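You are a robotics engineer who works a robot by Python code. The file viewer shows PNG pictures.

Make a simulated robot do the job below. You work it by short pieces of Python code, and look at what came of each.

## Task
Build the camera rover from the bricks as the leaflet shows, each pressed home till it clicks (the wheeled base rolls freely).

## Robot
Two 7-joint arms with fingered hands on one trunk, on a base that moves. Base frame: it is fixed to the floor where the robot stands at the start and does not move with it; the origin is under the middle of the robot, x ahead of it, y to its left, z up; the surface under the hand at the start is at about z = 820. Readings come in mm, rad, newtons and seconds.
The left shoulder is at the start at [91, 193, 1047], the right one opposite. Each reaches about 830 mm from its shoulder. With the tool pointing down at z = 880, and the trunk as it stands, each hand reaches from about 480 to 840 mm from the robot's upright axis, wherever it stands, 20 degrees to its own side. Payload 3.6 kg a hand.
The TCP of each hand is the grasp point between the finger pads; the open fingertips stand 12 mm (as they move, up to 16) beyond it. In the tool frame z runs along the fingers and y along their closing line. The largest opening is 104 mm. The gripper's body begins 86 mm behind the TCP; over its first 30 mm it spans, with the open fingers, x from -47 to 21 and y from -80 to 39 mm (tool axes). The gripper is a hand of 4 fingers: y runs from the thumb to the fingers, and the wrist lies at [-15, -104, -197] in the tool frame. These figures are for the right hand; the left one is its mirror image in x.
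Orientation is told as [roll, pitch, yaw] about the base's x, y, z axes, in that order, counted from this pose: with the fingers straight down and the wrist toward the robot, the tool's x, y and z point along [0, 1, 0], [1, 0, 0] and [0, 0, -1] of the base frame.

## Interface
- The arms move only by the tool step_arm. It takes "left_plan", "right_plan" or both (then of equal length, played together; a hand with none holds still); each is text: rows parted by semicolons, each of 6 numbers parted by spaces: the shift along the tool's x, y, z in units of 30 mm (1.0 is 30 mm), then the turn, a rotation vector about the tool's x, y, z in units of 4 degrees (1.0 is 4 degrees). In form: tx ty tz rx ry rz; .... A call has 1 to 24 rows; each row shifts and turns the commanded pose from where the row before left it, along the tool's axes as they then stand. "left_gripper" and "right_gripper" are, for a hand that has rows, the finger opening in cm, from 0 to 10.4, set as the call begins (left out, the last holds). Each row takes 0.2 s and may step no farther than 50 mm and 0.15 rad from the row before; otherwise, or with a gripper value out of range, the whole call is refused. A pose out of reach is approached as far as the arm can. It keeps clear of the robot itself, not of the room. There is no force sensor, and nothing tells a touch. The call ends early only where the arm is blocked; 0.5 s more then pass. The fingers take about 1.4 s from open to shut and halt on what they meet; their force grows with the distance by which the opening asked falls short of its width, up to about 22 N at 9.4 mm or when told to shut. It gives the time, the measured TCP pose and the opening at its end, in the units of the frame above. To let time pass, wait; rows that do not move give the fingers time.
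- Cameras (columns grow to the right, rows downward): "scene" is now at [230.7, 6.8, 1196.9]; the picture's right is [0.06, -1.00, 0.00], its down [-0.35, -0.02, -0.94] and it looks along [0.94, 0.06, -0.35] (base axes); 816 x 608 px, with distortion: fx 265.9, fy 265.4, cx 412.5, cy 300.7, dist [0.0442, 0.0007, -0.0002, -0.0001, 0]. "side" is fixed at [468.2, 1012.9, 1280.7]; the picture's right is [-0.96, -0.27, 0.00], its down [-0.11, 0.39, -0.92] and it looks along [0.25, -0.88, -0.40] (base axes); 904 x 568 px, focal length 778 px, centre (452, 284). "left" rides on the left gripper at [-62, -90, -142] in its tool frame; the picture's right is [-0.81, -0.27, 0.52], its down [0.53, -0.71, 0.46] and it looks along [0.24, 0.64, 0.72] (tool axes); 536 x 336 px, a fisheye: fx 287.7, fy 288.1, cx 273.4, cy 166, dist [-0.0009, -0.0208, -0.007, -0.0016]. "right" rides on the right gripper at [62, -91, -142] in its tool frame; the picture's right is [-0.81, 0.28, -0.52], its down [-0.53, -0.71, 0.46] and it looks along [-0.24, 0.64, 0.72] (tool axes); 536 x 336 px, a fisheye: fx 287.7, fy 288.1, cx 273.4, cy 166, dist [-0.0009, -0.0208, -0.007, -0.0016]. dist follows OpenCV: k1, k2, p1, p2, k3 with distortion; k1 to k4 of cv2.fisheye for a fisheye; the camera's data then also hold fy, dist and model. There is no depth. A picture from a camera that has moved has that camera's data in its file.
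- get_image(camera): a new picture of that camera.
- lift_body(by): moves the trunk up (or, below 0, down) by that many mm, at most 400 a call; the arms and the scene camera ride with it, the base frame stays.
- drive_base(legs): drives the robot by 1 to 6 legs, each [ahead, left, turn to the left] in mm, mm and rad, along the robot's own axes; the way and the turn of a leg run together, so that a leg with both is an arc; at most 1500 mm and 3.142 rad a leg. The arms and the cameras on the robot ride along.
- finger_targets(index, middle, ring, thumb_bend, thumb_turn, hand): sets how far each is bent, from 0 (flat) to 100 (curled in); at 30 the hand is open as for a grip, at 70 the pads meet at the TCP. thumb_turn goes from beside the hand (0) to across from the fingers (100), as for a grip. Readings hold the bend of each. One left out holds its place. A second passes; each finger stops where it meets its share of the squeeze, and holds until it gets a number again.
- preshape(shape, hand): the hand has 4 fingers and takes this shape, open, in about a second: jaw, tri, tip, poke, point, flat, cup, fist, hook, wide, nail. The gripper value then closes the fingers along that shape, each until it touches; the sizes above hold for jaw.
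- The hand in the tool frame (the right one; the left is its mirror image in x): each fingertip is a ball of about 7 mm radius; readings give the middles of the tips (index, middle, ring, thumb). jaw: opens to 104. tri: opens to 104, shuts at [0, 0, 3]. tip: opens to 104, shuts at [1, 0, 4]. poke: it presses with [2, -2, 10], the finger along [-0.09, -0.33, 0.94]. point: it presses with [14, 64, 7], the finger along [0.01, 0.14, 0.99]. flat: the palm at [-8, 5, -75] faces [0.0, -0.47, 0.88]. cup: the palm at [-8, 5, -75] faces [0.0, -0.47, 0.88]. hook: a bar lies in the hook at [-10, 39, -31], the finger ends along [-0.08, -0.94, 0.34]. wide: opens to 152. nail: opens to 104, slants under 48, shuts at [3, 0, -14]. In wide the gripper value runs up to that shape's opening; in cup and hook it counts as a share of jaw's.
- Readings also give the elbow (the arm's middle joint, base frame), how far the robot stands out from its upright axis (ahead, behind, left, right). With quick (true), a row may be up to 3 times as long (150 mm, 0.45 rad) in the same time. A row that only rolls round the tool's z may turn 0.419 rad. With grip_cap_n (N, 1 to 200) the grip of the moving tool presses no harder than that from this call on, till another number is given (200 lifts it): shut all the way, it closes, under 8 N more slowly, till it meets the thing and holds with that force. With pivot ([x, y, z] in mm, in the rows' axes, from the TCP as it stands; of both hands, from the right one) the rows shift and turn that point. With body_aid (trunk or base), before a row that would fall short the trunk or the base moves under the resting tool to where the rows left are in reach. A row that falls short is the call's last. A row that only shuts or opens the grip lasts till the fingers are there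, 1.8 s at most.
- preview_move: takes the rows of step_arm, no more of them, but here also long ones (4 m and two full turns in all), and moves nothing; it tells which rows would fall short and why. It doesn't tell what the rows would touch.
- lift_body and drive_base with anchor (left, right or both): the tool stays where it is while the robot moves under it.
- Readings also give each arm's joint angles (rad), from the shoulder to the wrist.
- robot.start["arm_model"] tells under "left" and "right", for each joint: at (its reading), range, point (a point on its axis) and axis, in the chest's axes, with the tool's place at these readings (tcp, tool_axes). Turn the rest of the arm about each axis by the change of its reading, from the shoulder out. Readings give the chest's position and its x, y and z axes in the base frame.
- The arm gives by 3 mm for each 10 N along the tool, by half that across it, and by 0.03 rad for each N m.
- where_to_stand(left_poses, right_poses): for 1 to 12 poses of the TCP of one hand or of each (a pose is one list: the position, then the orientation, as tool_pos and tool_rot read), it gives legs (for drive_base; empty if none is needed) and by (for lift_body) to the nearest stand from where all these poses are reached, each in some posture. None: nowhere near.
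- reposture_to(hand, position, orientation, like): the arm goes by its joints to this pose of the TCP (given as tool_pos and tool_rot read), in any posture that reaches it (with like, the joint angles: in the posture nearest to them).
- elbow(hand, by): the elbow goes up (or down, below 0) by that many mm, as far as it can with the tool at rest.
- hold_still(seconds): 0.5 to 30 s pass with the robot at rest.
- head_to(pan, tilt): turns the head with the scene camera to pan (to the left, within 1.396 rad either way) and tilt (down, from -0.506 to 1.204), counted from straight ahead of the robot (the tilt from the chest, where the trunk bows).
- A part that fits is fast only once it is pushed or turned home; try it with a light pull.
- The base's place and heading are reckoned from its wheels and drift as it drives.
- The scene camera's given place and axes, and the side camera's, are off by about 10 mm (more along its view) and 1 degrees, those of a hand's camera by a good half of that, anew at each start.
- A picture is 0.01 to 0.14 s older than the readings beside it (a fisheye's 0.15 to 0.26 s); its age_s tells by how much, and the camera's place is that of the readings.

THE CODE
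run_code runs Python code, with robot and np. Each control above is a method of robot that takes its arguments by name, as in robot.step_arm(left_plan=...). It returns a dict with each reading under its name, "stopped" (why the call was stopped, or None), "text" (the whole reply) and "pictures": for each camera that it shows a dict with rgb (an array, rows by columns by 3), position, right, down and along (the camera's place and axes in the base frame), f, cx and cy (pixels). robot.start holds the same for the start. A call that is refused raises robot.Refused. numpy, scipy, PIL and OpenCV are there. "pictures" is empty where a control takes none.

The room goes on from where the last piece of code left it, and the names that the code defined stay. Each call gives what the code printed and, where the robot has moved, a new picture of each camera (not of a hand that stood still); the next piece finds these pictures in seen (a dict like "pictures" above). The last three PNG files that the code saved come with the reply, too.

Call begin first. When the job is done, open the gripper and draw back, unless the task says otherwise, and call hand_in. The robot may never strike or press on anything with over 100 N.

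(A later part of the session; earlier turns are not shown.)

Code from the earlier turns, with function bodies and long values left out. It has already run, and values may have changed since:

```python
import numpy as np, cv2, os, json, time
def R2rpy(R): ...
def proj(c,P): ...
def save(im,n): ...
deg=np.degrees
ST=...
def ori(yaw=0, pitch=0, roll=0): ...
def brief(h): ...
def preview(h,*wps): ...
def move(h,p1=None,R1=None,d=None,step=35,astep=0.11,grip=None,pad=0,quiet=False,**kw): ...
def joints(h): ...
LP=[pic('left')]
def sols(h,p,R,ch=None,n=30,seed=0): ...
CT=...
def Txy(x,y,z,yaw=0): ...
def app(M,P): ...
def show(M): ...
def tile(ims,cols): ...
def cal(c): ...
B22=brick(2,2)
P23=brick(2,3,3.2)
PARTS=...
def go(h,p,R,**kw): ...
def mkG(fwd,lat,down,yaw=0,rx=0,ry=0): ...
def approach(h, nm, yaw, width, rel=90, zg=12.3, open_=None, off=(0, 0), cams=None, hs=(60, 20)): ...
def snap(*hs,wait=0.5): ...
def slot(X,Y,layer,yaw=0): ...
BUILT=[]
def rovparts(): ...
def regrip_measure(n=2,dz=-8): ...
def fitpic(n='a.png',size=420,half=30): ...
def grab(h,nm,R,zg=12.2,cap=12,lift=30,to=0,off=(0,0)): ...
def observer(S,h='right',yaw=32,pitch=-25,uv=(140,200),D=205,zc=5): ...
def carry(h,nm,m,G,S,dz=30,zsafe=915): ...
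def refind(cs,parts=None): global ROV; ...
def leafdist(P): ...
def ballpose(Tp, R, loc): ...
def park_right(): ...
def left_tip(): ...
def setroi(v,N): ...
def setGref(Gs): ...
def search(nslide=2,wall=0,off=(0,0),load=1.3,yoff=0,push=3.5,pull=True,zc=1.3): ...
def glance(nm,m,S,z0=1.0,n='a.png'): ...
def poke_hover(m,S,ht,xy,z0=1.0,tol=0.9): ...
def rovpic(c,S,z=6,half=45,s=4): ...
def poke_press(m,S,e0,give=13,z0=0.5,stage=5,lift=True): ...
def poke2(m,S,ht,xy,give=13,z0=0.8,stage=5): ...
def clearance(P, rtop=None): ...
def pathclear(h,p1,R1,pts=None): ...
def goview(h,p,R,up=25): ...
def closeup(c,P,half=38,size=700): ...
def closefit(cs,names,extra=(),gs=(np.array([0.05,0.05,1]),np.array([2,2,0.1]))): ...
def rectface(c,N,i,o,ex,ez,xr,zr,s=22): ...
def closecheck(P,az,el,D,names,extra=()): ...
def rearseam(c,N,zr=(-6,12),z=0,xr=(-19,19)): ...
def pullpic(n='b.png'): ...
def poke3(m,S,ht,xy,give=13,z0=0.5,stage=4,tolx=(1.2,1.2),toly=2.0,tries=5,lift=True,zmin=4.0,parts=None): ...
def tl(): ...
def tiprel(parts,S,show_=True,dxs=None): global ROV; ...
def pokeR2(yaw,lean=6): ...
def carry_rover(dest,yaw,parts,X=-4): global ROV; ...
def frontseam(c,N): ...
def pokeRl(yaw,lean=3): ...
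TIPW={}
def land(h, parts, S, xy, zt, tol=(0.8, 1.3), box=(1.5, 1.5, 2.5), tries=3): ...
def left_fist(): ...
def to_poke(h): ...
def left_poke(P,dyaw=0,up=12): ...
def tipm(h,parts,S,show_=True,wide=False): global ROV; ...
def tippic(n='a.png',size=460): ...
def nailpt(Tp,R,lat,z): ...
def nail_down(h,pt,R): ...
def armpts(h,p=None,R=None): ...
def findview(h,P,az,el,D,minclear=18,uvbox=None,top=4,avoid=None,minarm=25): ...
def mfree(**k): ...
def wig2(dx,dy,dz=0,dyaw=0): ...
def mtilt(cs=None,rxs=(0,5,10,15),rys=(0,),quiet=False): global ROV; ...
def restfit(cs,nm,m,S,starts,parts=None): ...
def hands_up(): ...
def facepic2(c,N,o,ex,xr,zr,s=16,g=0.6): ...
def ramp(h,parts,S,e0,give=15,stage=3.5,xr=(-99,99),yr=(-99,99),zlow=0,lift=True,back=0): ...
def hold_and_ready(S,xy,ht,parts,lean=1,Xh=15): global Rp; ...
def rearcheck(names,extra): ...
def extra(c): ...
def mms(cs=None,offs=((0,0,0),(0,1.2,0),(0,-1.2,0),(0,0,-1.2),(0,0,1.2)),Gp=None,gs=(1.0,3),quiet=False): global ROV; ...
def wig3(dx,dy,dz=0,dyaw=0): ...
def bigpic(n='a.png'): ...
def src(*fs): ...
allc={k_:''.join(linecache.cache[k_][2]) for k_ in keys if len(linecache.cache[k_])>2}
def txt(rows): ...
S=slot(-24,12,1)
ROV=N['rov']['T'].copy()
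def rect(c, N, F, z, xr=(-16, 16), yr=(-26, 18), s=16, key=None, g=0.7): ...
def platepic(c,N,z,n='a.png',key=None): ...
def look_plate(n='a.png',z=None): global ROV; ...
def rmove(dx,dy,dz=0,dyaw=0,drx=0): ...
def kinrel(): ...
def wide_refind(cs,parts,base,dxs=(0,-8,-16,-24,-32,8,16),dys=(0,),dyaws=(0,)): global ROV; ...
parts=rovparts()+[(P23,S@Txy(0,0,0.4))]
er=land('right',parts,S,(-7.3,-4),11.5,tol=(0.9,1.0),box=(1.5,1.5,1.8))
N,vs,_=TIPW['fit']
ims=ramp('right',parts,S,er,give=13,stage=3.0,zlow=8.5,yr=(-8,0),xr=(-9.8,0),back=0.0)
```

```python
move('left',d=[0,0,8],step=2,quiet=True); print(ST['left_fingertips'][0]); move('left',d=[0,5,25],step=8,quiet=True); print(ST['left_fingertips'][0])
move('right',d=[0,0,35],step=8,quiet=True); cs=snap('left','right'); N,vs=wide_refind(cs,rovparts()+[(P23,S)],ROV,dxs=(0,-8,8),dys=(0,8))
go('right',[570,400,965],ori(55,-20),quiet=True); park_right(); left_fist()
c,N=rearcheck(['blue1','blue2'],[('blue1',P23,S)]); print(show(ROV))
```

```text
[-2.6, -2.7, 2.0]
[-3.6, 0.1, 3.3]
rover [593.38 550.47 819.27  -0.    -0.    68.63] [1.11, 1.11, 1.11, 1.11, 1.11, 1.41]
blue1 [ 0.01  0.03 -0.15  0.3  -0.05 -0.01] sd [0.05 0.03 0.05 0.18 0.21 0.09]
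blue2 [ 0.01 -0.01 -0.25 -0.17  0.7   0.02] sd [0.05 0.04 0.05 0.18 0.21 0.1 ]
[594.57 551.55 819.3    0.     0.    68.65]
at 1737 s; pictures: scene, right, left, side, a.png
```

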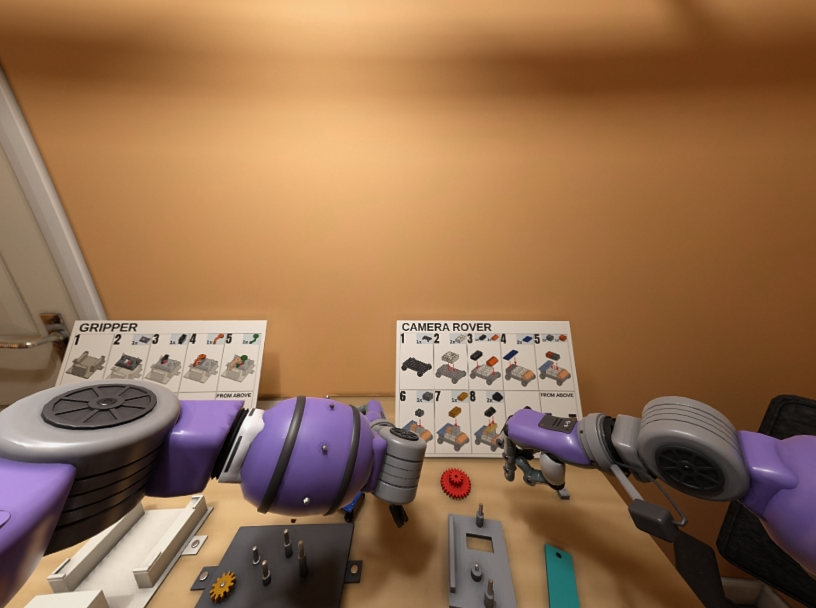

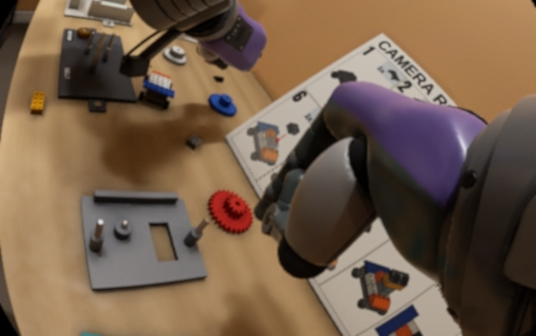

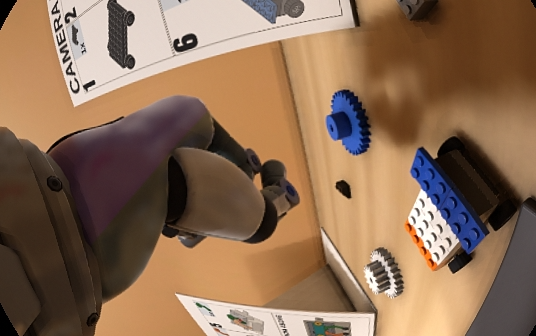

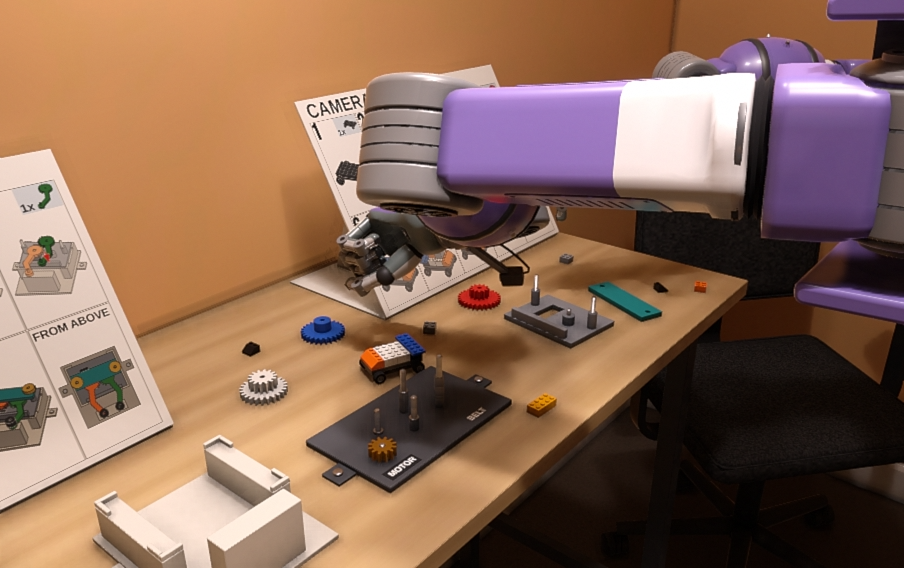

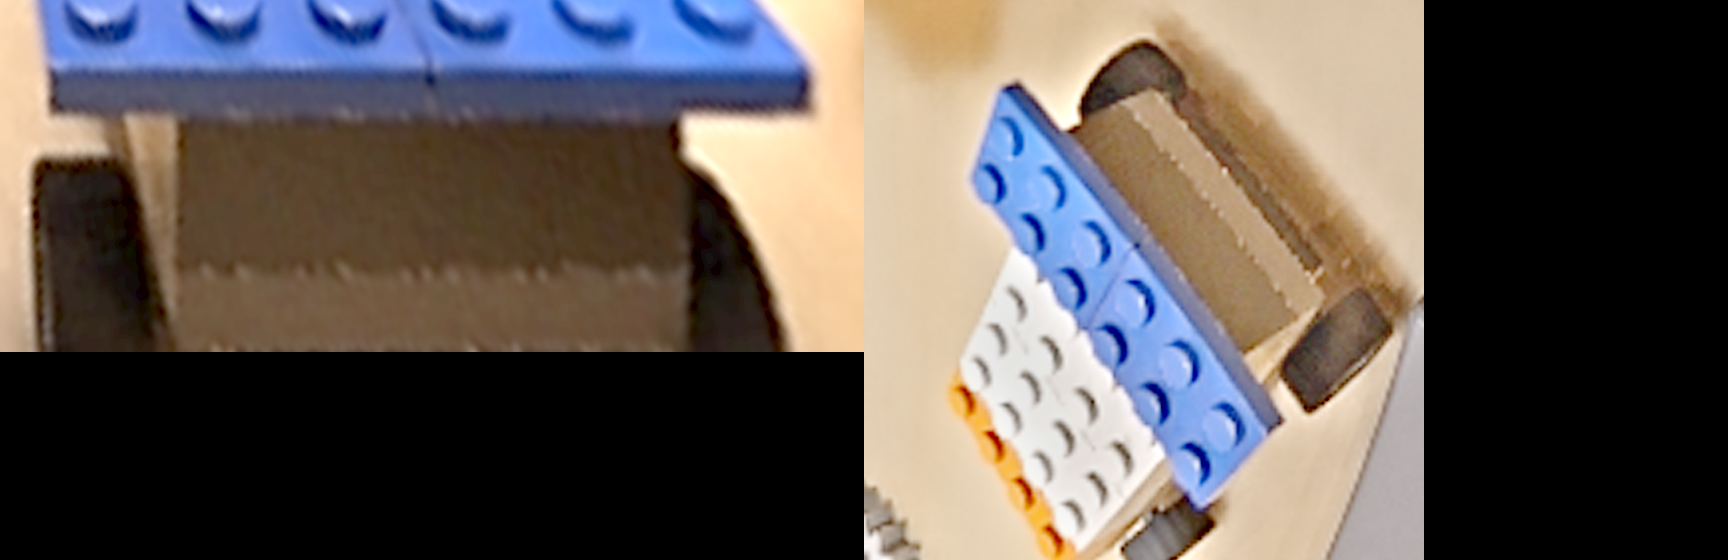

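```python
BUILT.append(('blue1',P23,S)); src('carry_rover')
for k_,t_ in allc.items():
    if 'def approach(' in t_ and int(k_[4:])<175: last=k_
t_=allc[last]; print(last,t_[t_.index('def approach('):][:1500])
for k_,t_ in allc.items():
    if "search(" in t_ and 'black24' in t_ and int(k_[4:])<175: print('####',k_); print(t_[-900:])
```

```text
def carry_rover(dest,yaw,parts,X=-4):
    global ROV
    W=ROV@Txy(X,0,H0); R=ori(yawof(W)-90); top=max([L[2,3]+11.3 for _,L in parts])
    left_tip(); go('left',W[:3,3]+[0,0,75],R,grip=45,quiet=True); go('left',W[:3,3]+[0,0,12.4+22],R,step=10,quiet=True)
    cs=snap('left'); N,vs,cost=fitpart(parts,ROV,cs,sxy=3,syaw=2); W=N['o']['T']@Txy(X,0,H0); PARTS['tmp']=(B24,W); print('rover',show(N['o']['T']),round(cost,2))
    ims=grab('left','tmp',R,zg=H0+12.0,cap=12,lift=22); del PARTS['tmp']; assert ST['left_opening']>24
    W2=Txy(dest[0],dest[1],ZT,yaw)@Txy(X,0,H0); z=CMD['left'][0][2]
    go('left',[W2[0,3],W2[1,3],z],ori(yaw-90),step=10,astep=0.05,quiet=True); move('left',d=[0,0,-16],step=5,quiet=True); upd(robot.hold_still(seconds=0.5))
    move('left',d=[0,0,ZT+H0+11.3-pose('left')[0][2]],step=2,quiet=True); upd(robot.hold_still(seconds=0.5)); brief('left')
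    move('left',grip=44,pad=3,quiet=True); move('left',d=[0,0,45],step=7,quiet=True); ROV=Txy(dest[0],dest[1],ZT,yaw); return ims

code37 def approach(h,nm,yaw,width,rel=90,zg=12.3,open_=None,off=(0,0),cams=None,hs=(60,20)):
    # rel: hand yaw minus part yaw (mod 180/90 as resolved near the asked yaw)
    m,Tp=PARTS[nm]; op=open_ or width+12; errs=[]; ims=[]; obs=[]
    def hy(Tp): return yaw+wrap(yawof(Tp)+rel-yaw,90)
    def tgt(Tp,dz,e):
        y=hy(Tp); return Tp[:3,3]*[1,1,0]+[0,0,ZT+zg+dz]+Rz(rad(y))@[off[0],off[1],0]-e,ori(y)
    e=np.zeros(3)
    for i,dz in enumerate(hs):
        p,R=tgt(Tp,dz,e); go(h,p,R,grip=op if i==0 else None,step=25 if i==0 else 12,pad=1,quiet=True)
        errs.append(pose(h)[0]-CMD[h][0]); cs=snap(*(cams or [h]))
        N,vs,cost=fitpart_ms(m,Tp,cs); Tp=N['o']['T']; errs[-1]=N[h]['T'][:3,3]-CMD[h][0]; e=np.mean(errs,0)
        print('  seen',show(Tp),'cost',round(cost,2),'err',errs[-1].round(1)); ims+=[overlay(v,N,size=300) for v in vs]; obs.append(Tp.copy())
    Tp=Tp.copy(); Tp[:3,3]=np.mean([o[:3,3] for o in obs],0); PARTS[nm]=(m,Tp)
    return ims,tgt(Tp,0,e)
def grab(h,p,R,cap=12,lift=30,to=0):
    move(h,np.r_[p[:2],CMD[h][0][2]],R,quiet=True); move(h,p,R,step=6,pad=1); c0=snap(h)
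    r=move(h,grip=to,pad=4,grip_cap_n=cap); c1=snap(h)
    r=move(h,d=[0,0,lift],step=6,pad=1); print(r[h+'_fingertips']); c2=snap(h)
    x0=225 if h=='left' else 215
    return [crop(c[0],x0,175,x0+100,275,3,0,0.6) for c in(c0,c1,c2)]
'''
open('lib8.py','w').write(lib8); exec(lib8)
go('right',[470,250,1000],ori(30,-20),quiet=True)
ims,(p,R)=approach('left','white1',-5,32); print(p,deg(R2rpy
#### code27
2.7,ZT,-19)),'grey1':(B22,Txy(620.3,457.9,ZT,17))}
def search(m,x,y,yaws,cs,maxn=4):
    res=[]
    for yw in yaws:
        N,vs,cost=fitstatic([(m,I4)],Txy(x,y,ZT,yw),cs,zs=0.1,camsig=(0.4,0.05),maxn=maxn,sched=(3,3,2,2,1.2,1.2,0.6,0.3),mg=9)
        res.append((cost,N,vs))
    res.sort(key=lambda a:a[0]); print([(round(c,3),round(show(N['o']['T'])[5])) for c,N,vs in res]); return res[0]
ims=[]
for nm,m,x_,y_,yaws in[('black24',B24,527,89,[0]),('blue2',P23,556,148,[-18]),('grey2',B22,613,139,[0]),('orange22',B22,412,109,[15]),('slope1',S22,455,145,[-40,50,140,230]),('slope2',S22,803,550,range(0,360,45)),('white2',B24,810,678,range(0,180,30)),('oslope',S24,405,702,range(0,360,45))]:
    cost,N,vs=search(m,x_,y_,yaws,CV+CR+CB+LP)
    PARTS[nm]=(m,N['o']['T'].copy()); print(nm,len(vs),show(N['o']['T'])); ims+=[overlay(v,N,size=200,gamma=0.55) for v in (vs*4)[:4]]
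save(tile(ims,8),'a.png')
at 1737 s; pictures: none, as the robot has not moved
```

```python
move('left',d=[0,0,25],quiet=True); go('left',[590,600,960],ori(-20,-5),quiet=True,astep=0.09)
ims=carry_rover((616,560),70,rovparts(),X=1)
cs=snap('left'); refind(cs); save(tile(ims+[closeup(cs[0],app(ROV,[0,0,20])[0],50,300)],4),'a.png')
```

```text
rover [593.37 550.12 819.3   -0.    -0.    68.74] 1.13
at [-0.9 -0.2  0.7]
left [593.3 551.8 870.4] [  0.3   0.2 -21.4] err [-1.4 -2.8 -1.5] [ 0.33  0.06 -0.08] open 27.6 stop None t 1753.0
[0.0, 20.1, 4.3] [0.1, -20.8, 3.4]
left [614.2 557.7 848.2] [  0.2   0.2 -20.2] err [-2.1 -3.3 -2.2] [ 0.22  0.1  -0.23] open 27.6 stop None t 1757.7
rover [613.81 555.37  70.44] [1.07, 1.07, 1.35, 1.07, 1.35]
at 1762 s; pictures: scene, left, side, a.png
```

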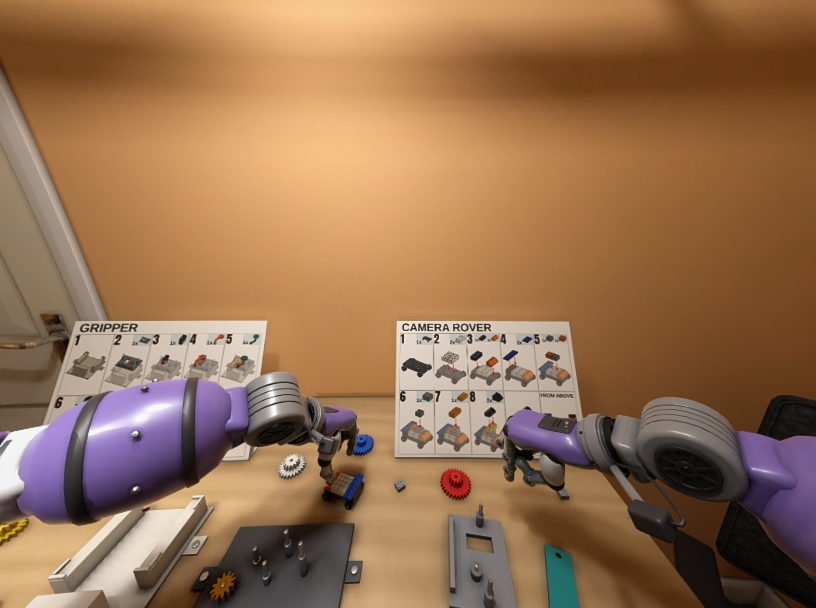

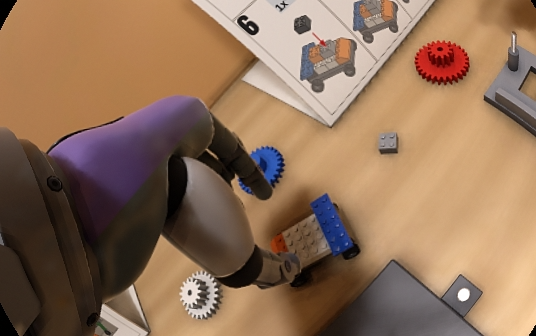

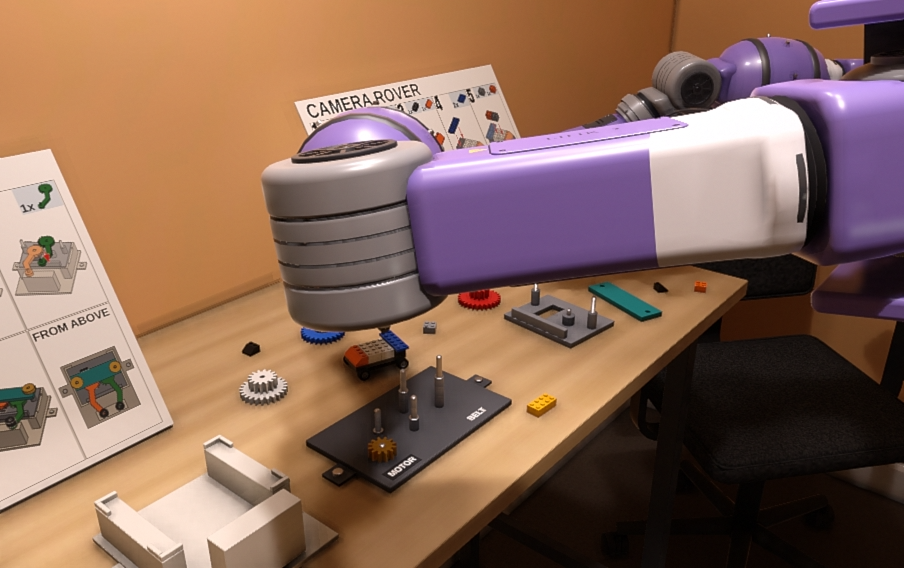

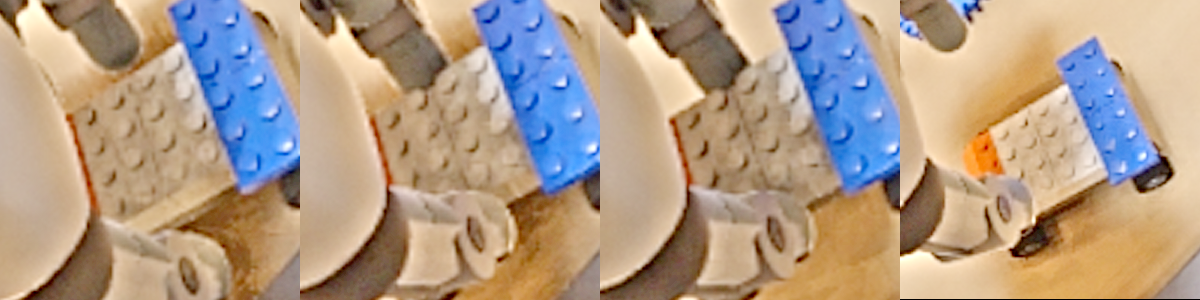

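```python
import os
print(sorted(f for f in os.listdir('.') if f.endswith('.png')), os.getcwd())
print(len(LP),[ (c_['name'],c_['t']) for c_ in LP]); print(CT)
for k_,t_ in allc.items():
    if 'CT[' in t_ or 'CT=' in t_: print(k_,end=' ')
```

```text
['a.png', 'b.png', 'c.png', 'lv0.png', 'lv1.png', 'lv2.png', 'lv3.png'] /workdir/runs/start0
3 [('left', 39.9), ('left', 41.5), ('left', 47.7)]
{'TL': array([ 840.81 ,  469.498, 1083.   ]), 'BL': array([683.81 , 465.498, 829.   ]), 'TR': array([ 822.81 ,   62.498, 1088.   ]), 'BR': array([668.81 ,  60.498, 833.   ])}
code8 code9 code14 code19 code20 code35 code45 code54 code55 code70 code74 code89
at 1762 s; pictures: none, as the robot has not moved
```

```python
def leafrect(c,s0,s1,t0,t1,px=4.0):
    Pc=cal(c); W_=np.linalg.norm(CT['TR']-CT['TL']); H_=np.linalg.norm(CT['BL']-CT['TL'])
    ss=np.linspace(s0,s1,int((s1-s0)*W_*px)); tt=np.linspace(t0,t1,int((t1-t0)*H_*px)); s_,t_=np.meshgrid(ss,tt)
    P=(CT['TL'][None,None]*((1-s_)*(1-t_))[...,None]+CT['TR']*(s_*(1-t_))[...,None]+CT['BL']*((1-s_)*t_)[...,None]+CT['BR']*(s_*t_)[...,None]).reshape(-1,3)
    u=proj(Pc,P).reshape(s_.shape+(2,)).astype(np.float32); return cv2.remap(c['rgb'],u[...,0],u[...,1],cv2.INTER_LANCZOS4)
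save(tile([c_['rgb'] for c_ in LP],3),'a.png')
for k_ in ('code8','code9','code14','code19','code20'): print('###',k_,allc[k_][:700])
```

```text
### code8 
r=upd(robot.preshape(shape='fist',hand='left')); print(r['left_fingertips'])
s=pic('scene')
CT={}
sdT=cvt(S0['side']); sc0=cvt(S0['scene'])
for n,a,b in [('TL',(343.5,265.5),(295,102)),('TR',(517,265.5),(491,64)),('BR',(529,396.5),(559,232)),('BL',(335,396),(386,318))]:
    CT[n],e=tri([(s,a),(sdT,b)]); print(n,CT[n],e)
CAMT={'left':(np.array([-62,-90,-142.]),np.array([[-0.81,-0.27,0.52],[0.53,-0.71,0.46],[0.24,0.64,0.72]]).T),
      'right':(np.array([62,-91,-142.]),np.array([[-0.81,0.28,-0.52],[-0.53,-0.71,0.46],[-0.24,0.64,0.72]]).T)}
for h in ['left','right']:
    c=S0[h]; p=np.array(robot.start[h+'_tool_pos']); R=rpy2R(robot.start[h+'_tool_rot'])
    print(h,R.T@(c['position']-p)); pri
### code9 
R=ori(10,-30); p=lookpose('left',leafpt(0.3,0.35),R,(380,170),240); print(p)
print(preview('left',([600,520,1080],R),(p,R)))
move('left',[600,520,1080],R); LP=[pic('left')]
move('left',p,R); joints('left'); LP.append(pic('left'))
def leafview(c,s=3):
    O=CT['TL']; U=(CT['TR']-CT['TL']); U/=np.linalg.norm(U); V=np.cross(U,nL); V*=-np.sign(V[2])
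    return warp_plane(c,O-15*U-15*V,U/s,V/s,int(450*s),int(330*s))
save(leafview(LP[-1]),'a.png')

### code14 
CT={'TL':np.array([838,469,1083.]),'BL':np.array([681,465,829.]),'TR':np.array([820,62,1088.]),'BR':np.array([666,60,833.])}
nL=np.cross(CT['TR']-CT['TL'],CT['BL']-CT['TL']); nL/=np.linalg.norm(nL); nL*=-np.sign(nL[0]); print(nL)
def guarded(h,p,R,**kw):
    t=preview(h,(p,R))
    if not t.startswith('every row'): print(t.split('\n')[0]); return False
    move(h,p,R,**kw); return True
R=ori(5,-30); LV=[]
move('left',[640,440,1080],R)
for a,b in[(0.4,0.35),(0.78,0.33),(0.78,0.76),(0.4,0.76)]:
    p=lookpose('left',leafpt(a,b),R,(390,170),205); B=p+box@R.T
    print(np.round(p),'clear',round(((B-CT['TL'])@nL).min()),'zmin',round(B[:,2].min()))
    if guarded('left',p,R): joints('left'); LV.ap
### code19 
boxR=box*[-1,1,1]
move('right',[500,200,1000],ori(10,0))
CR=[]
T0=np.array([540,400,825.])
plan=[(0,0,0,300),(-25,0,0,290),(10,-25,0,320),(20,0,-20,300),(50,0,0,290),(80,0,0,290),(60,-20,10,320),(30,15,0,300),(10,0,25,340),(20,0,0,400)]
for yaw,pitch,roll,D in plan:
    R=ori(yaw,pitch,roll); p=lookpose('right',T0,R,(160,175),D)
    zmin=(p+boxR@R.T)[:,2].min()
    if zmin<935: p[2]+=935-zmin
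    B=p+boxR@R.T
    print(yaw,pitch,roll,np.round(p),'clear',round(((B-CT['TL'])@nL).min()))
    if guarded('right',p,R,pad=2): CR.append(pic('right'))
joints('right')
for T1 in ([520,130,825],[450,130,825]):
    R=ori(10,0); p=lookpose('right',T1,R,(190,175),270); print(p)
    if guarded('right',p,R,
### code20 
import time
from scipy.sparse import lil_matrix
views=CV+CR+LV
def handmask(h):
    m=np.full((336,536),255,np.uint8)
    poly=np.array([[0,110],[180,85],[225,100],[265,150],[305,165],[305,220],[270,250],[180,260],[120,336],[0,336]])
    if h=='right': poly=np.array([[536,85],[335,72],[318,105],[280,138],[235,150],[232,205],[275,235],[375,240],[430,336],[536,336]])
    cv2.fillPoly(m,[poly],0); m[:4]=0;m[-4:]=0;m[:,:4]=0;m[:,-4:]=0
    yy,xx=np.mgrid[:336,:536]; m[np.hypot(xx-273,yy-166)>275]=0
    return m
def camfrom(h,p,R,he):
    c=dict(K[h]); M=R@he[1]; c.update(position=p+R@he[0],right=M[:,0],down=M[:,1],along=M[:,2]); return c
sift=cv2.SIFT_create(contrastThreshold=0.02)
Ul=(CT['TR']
at 1762 s; pictures: a.png
```

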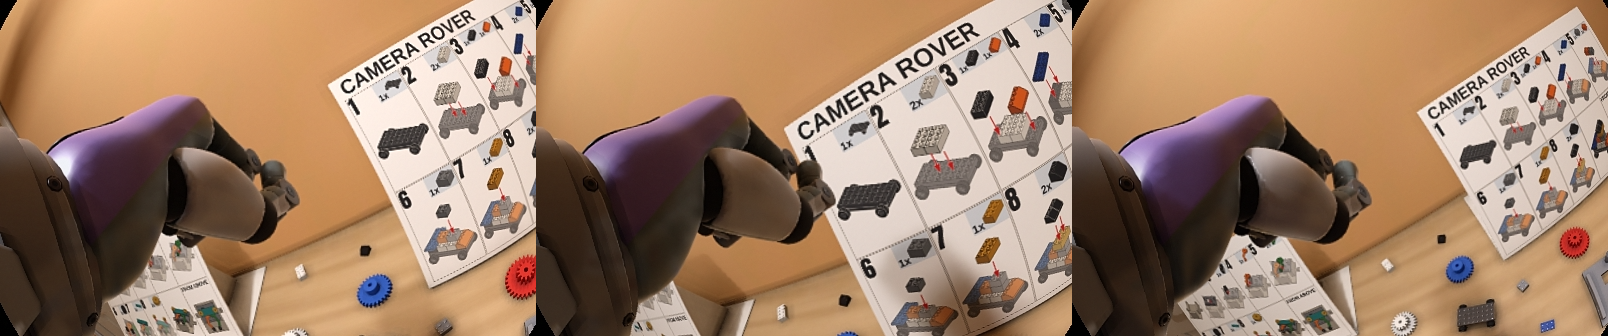

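View /workdir/runs/start0/lv1.png

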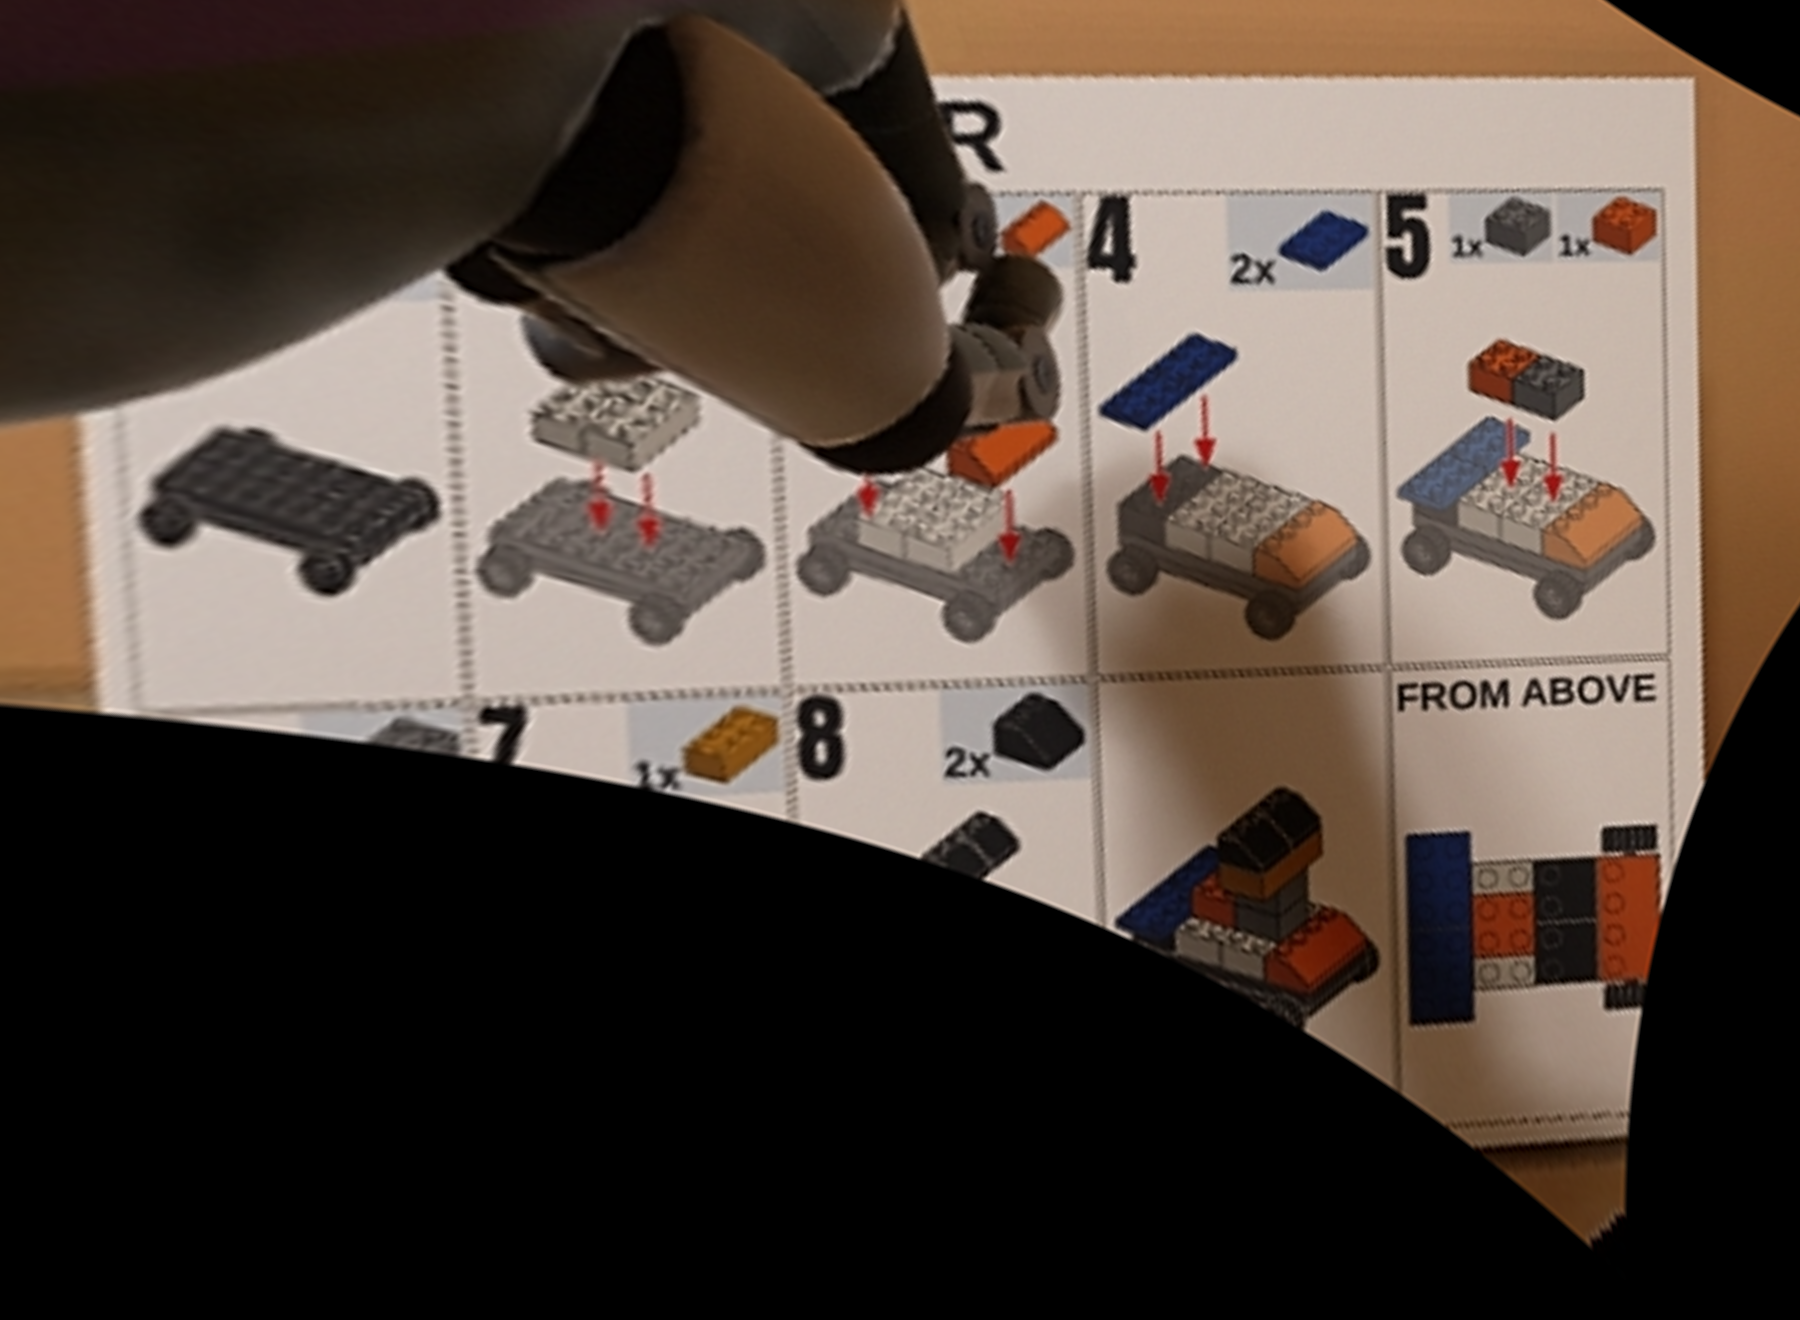

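View /workdir/runs/start0/lv2.png

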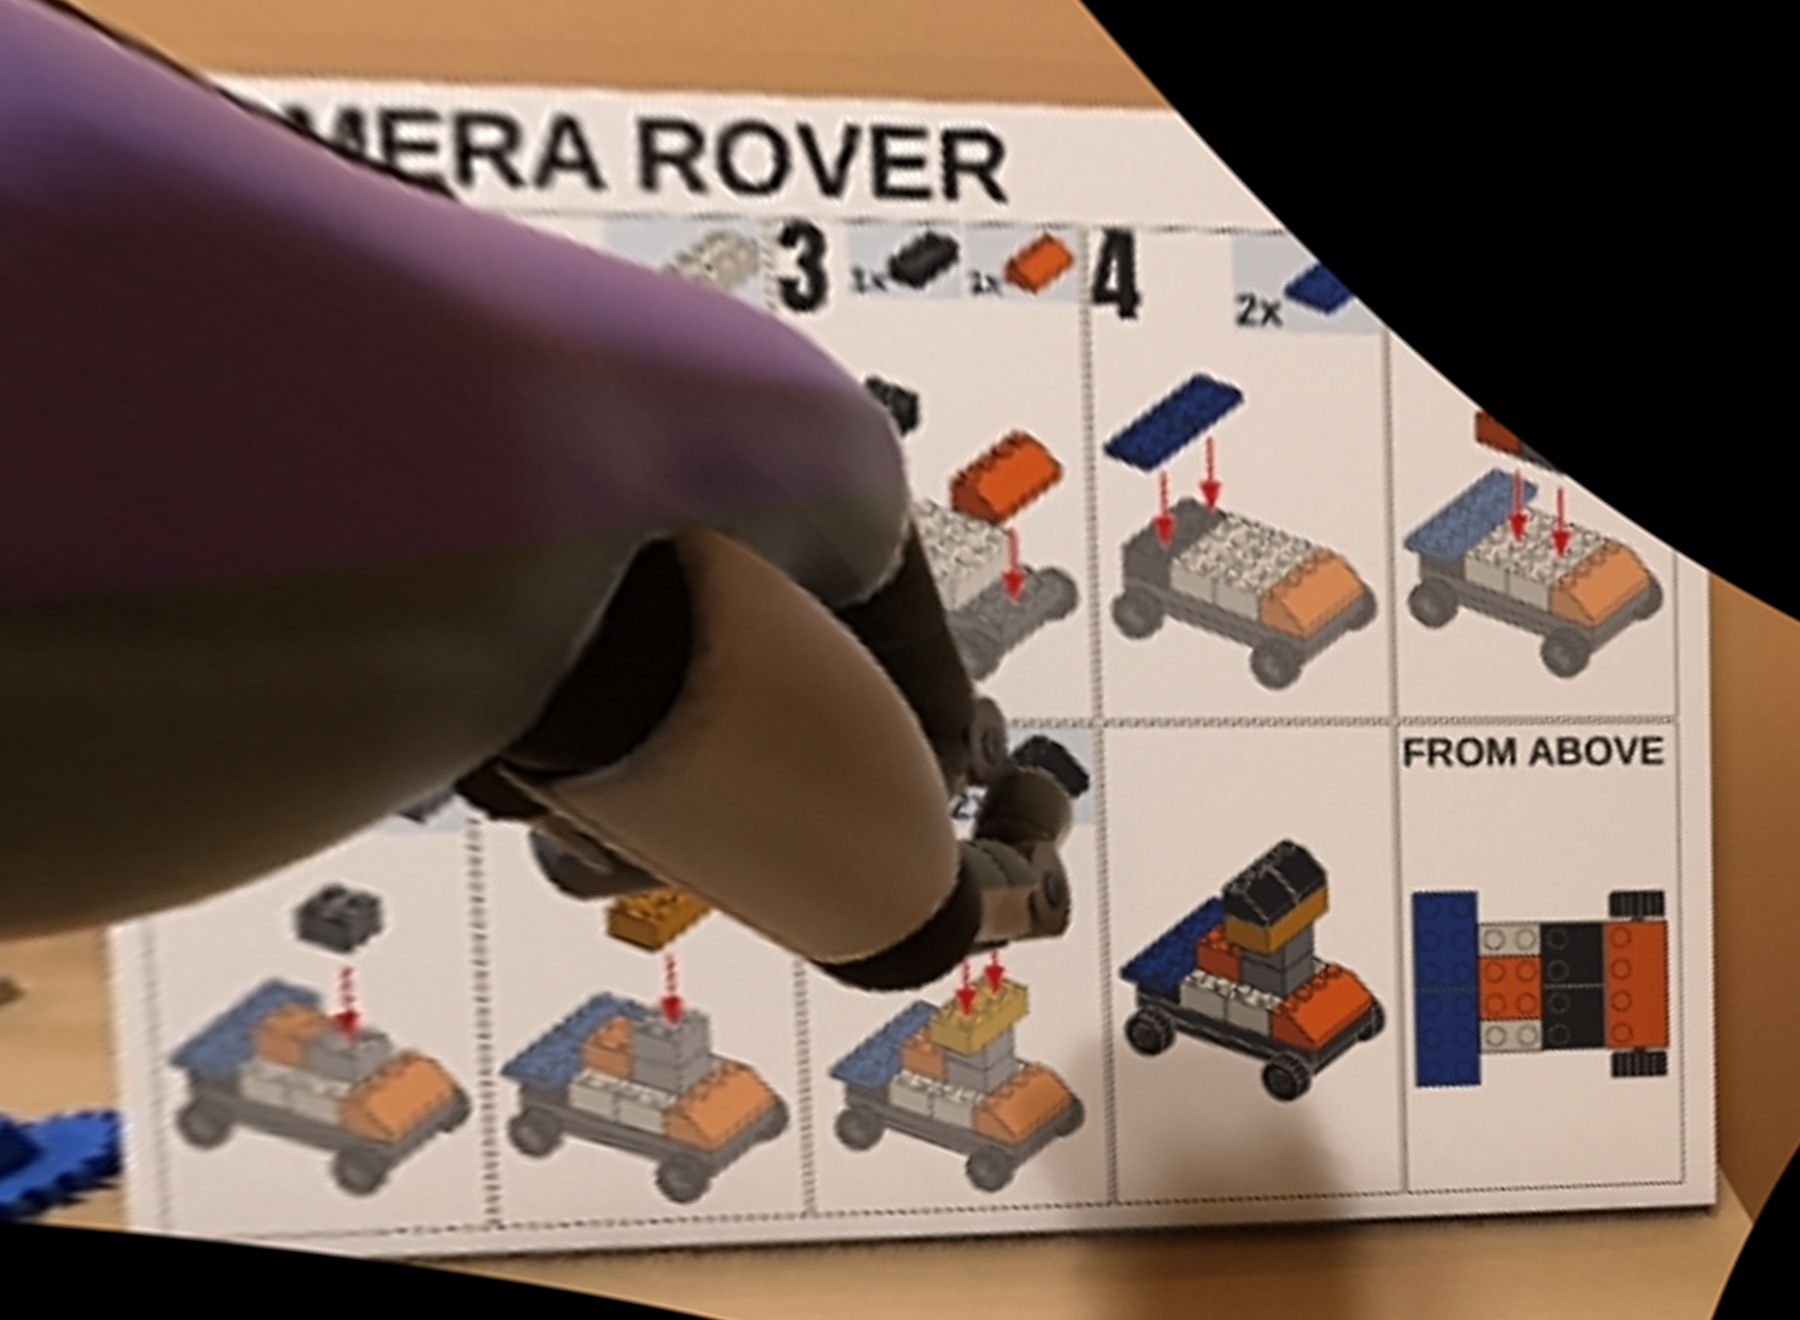

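View /workdir/runs/start0/lv3.png

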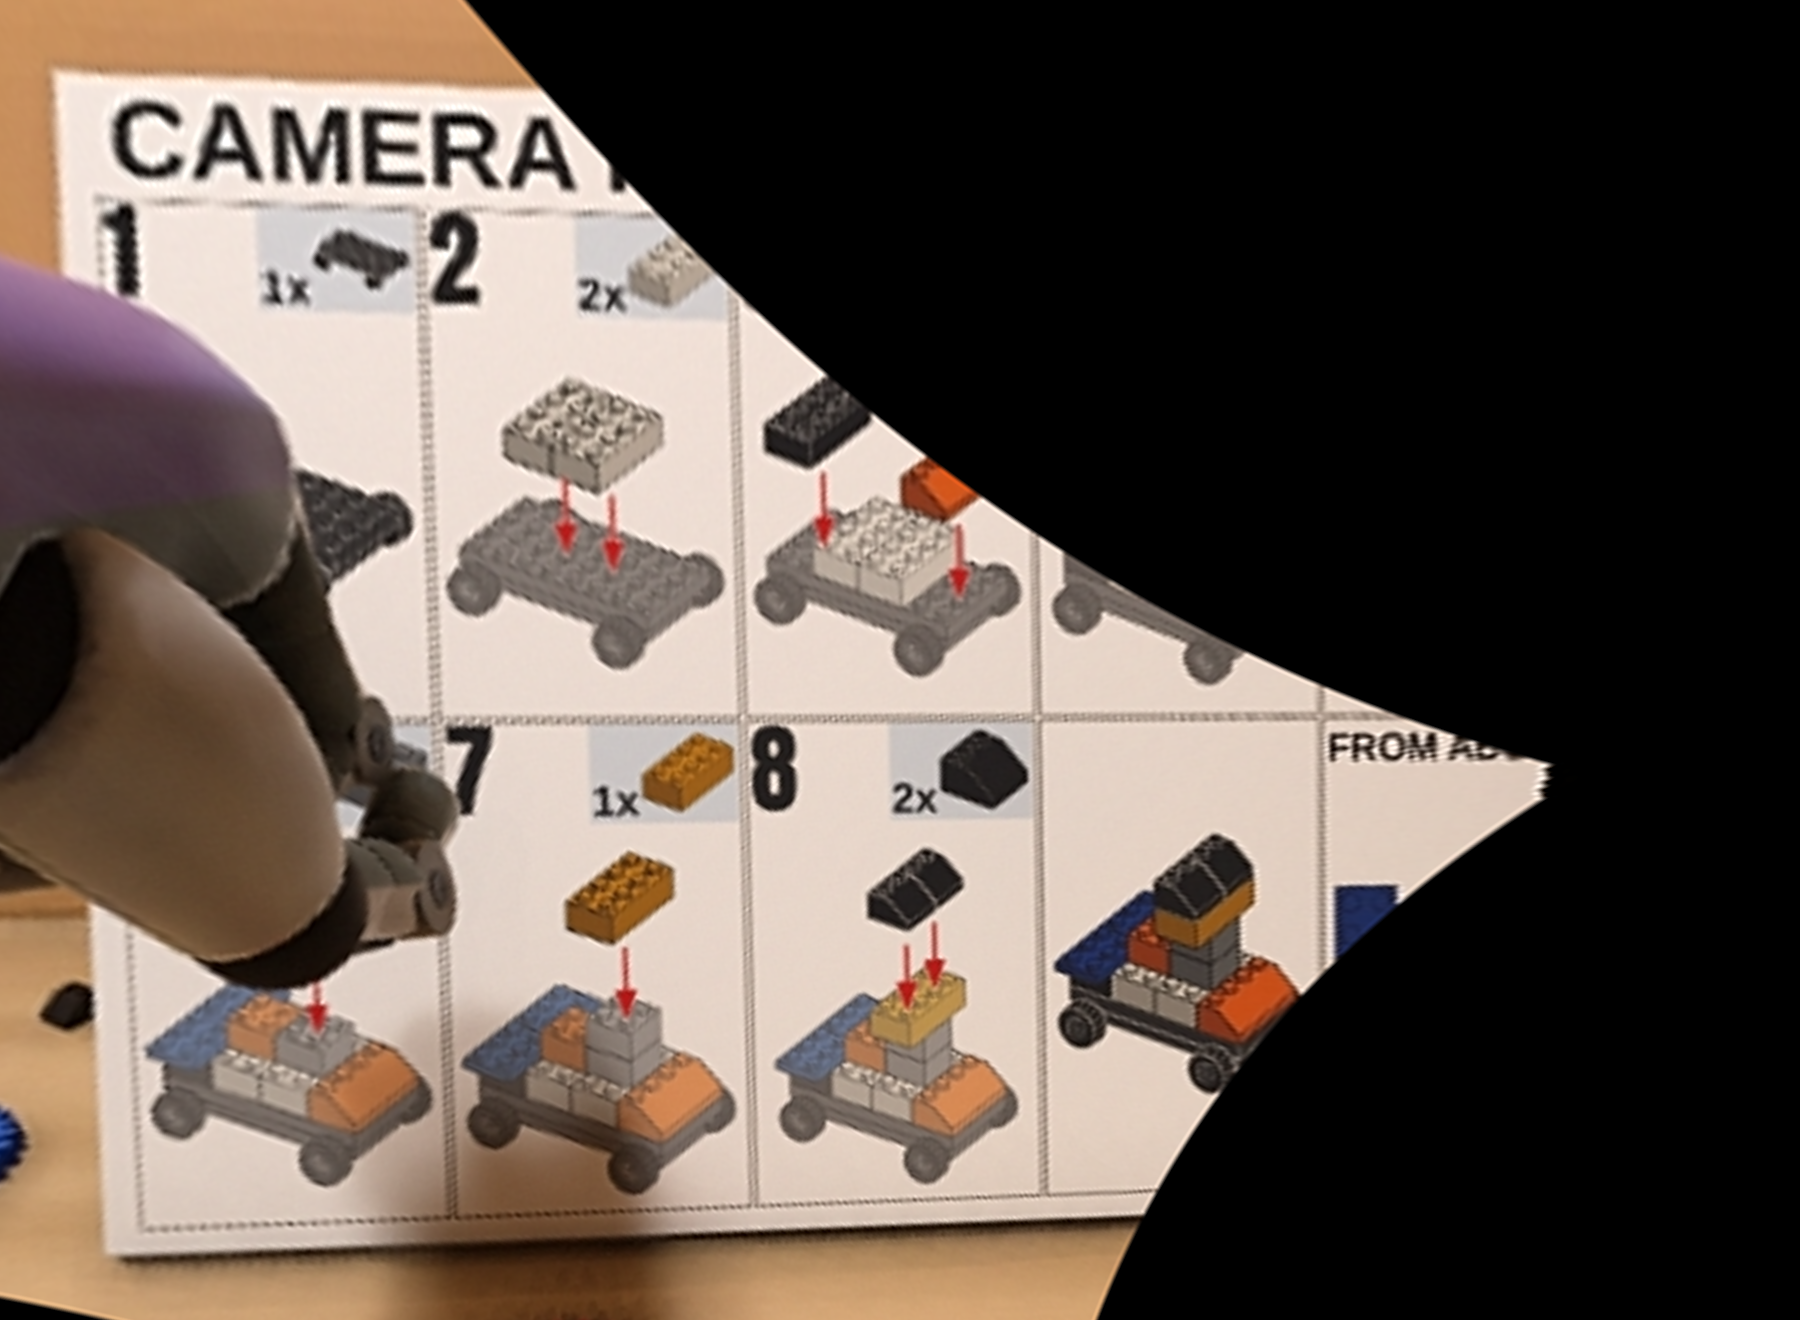

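```python
m,Tp=PARTS['grey1']
for y_ in(-55,35): print(y_,preview('left',([623,449,900],ori(y_)),([623,449,832],ori(y_)))[:120],[(round(x[0],2)) for x in sols('left',[623,449,832],ori(y_),n=8)[:2]])
go('left',[615,520,925],ori(-35),quiet=True)
ims,(p,R)=approach('left','grey1',-55,16,rel=0,zg=12.5); print(p,deg(R2rpy(R))); joints('left'); save(tile(ims,2),'a.png')
```

```text
-55 every row is in reach
left fingertips at the last pose, as now bent (base frame): [[752.0, 134.0, 825.0], [754.0, 167.0, [np.float64(0.81), np.float64(0.78)]
35 every row is in reach
left fingertips at the last pose, as now bent (base frame): [[775.0, 168.0, 825.0], [740.0, 170.0, [np.float64(0.18), np.float64(0.15)]
  seen [624.18 448.12 819.3    0.    -0.   -54.45] cost 0.81 err [-4.5 -4.2 -2.9]
  seen [623.65 448.91 819.3    0.    -0.   -55.06] cost 0.86 err [-4.  -3.4 -2.4]
[628.139 452.319 834.44 ] [  0.     0.   -55.06]
left [ 1.831  0.517 -1.613  1.426  1.415 -0.752 -0.038] elbow [ 389.  750. 1108.]
at 1766 s; pictures: scene, left, side, a.png
```

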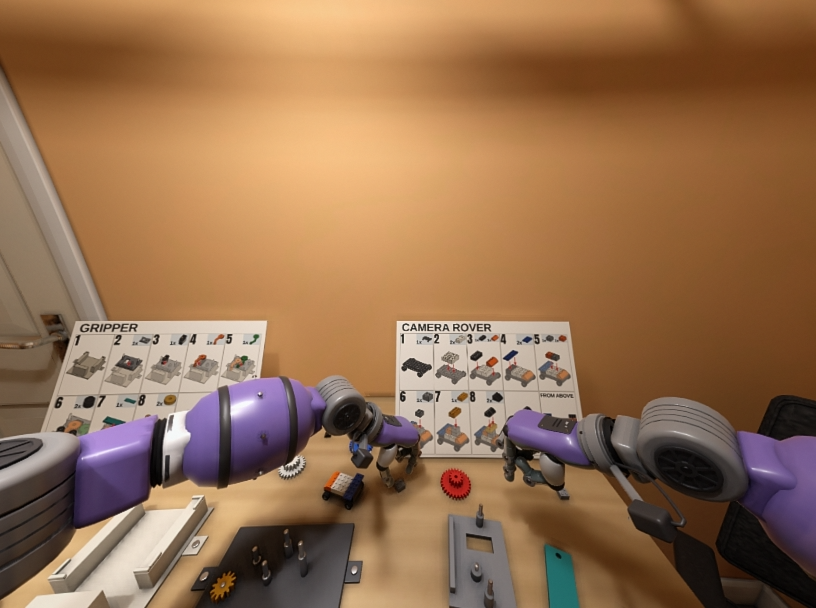

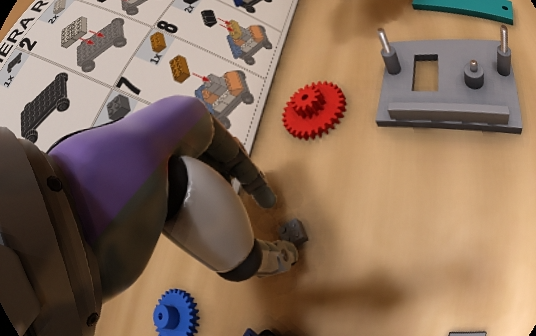

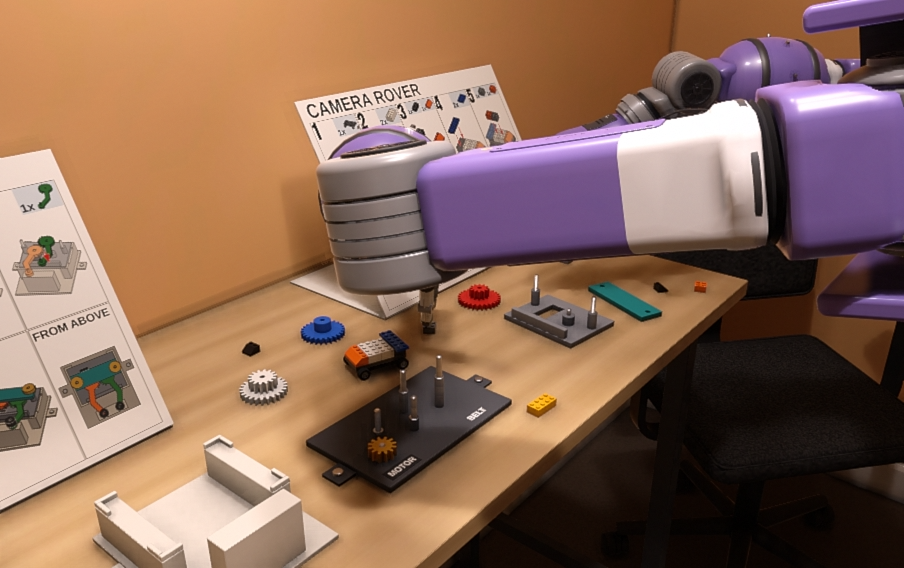

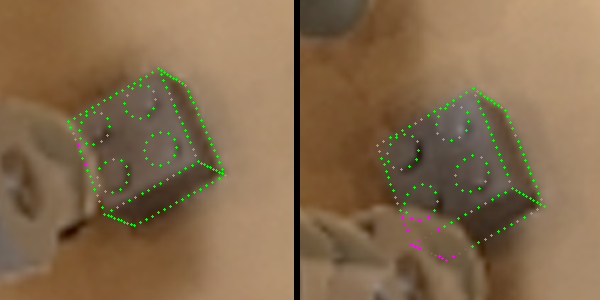

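```python
ims=grab('left','grey1',R,zg=12.5,cap=12); save(tile(ims,3),'b.png'); print(ST['left_opening']); assert 9<ST['left_opening']<17
S=slot(8,0,1); carry('left','grey1',B22,mkG(0.5,0,12.6,90),S,dz=32)
observer(S,yaw=36); regrip_measure(3,-6); fitpic()
```

```text
at [ 1.3  1.4 -0.5]
left [626.5 447.7 859.4] [  0.2   0.1 -55.3] err [-2.2 -4.2 -2. ] [ 0.19 -0.08 -0.29] open 9.4 stop None t 1775.5
[-0.2, 12.6, 4.6] [-0.9, -12.5, 2.7]
9.4
left [ 1.885  0.815 -1.625  1.785  0.948 -0.937  0.827] elbow [ 339.  827. 1132.]
observer [658. 495. 900.] leaf clear 29 zmin 889
rel [-7.44  0.77 29.65  3.4   1.31  1.17] G [  0.62  -2.12 -13.52   3.43   1.51  91.54] rov [613.78 557.06  70.6 ] e [-2.7 -3.1 -1.4] cost [1.14, 0.87]
rel [-6.84  1.08 23.64  2.19  2.29 -1.99] G [  0.46  -1.51 -13.78   2.2    2.51  88.34] rov [614.03 556.47  70.55] e [-2.6 -3.6 -1.2] cost [1.18, 0.9]
rel [-7.64  1.21 17.66  1.23  3.15 -0.05] G [  0.15  -2.43 -13.45   1.26   3.36  90.28] rov [614.02 555.8   70.56] e [-2.4 -4.2 -1.5] cost [1.21, 0.94]
Gref [  0.41  -2.02 -13.58   2.3    2.47  90.06]
at 1787 s; pictures: scene, right, left, side, b.png, a.png
```

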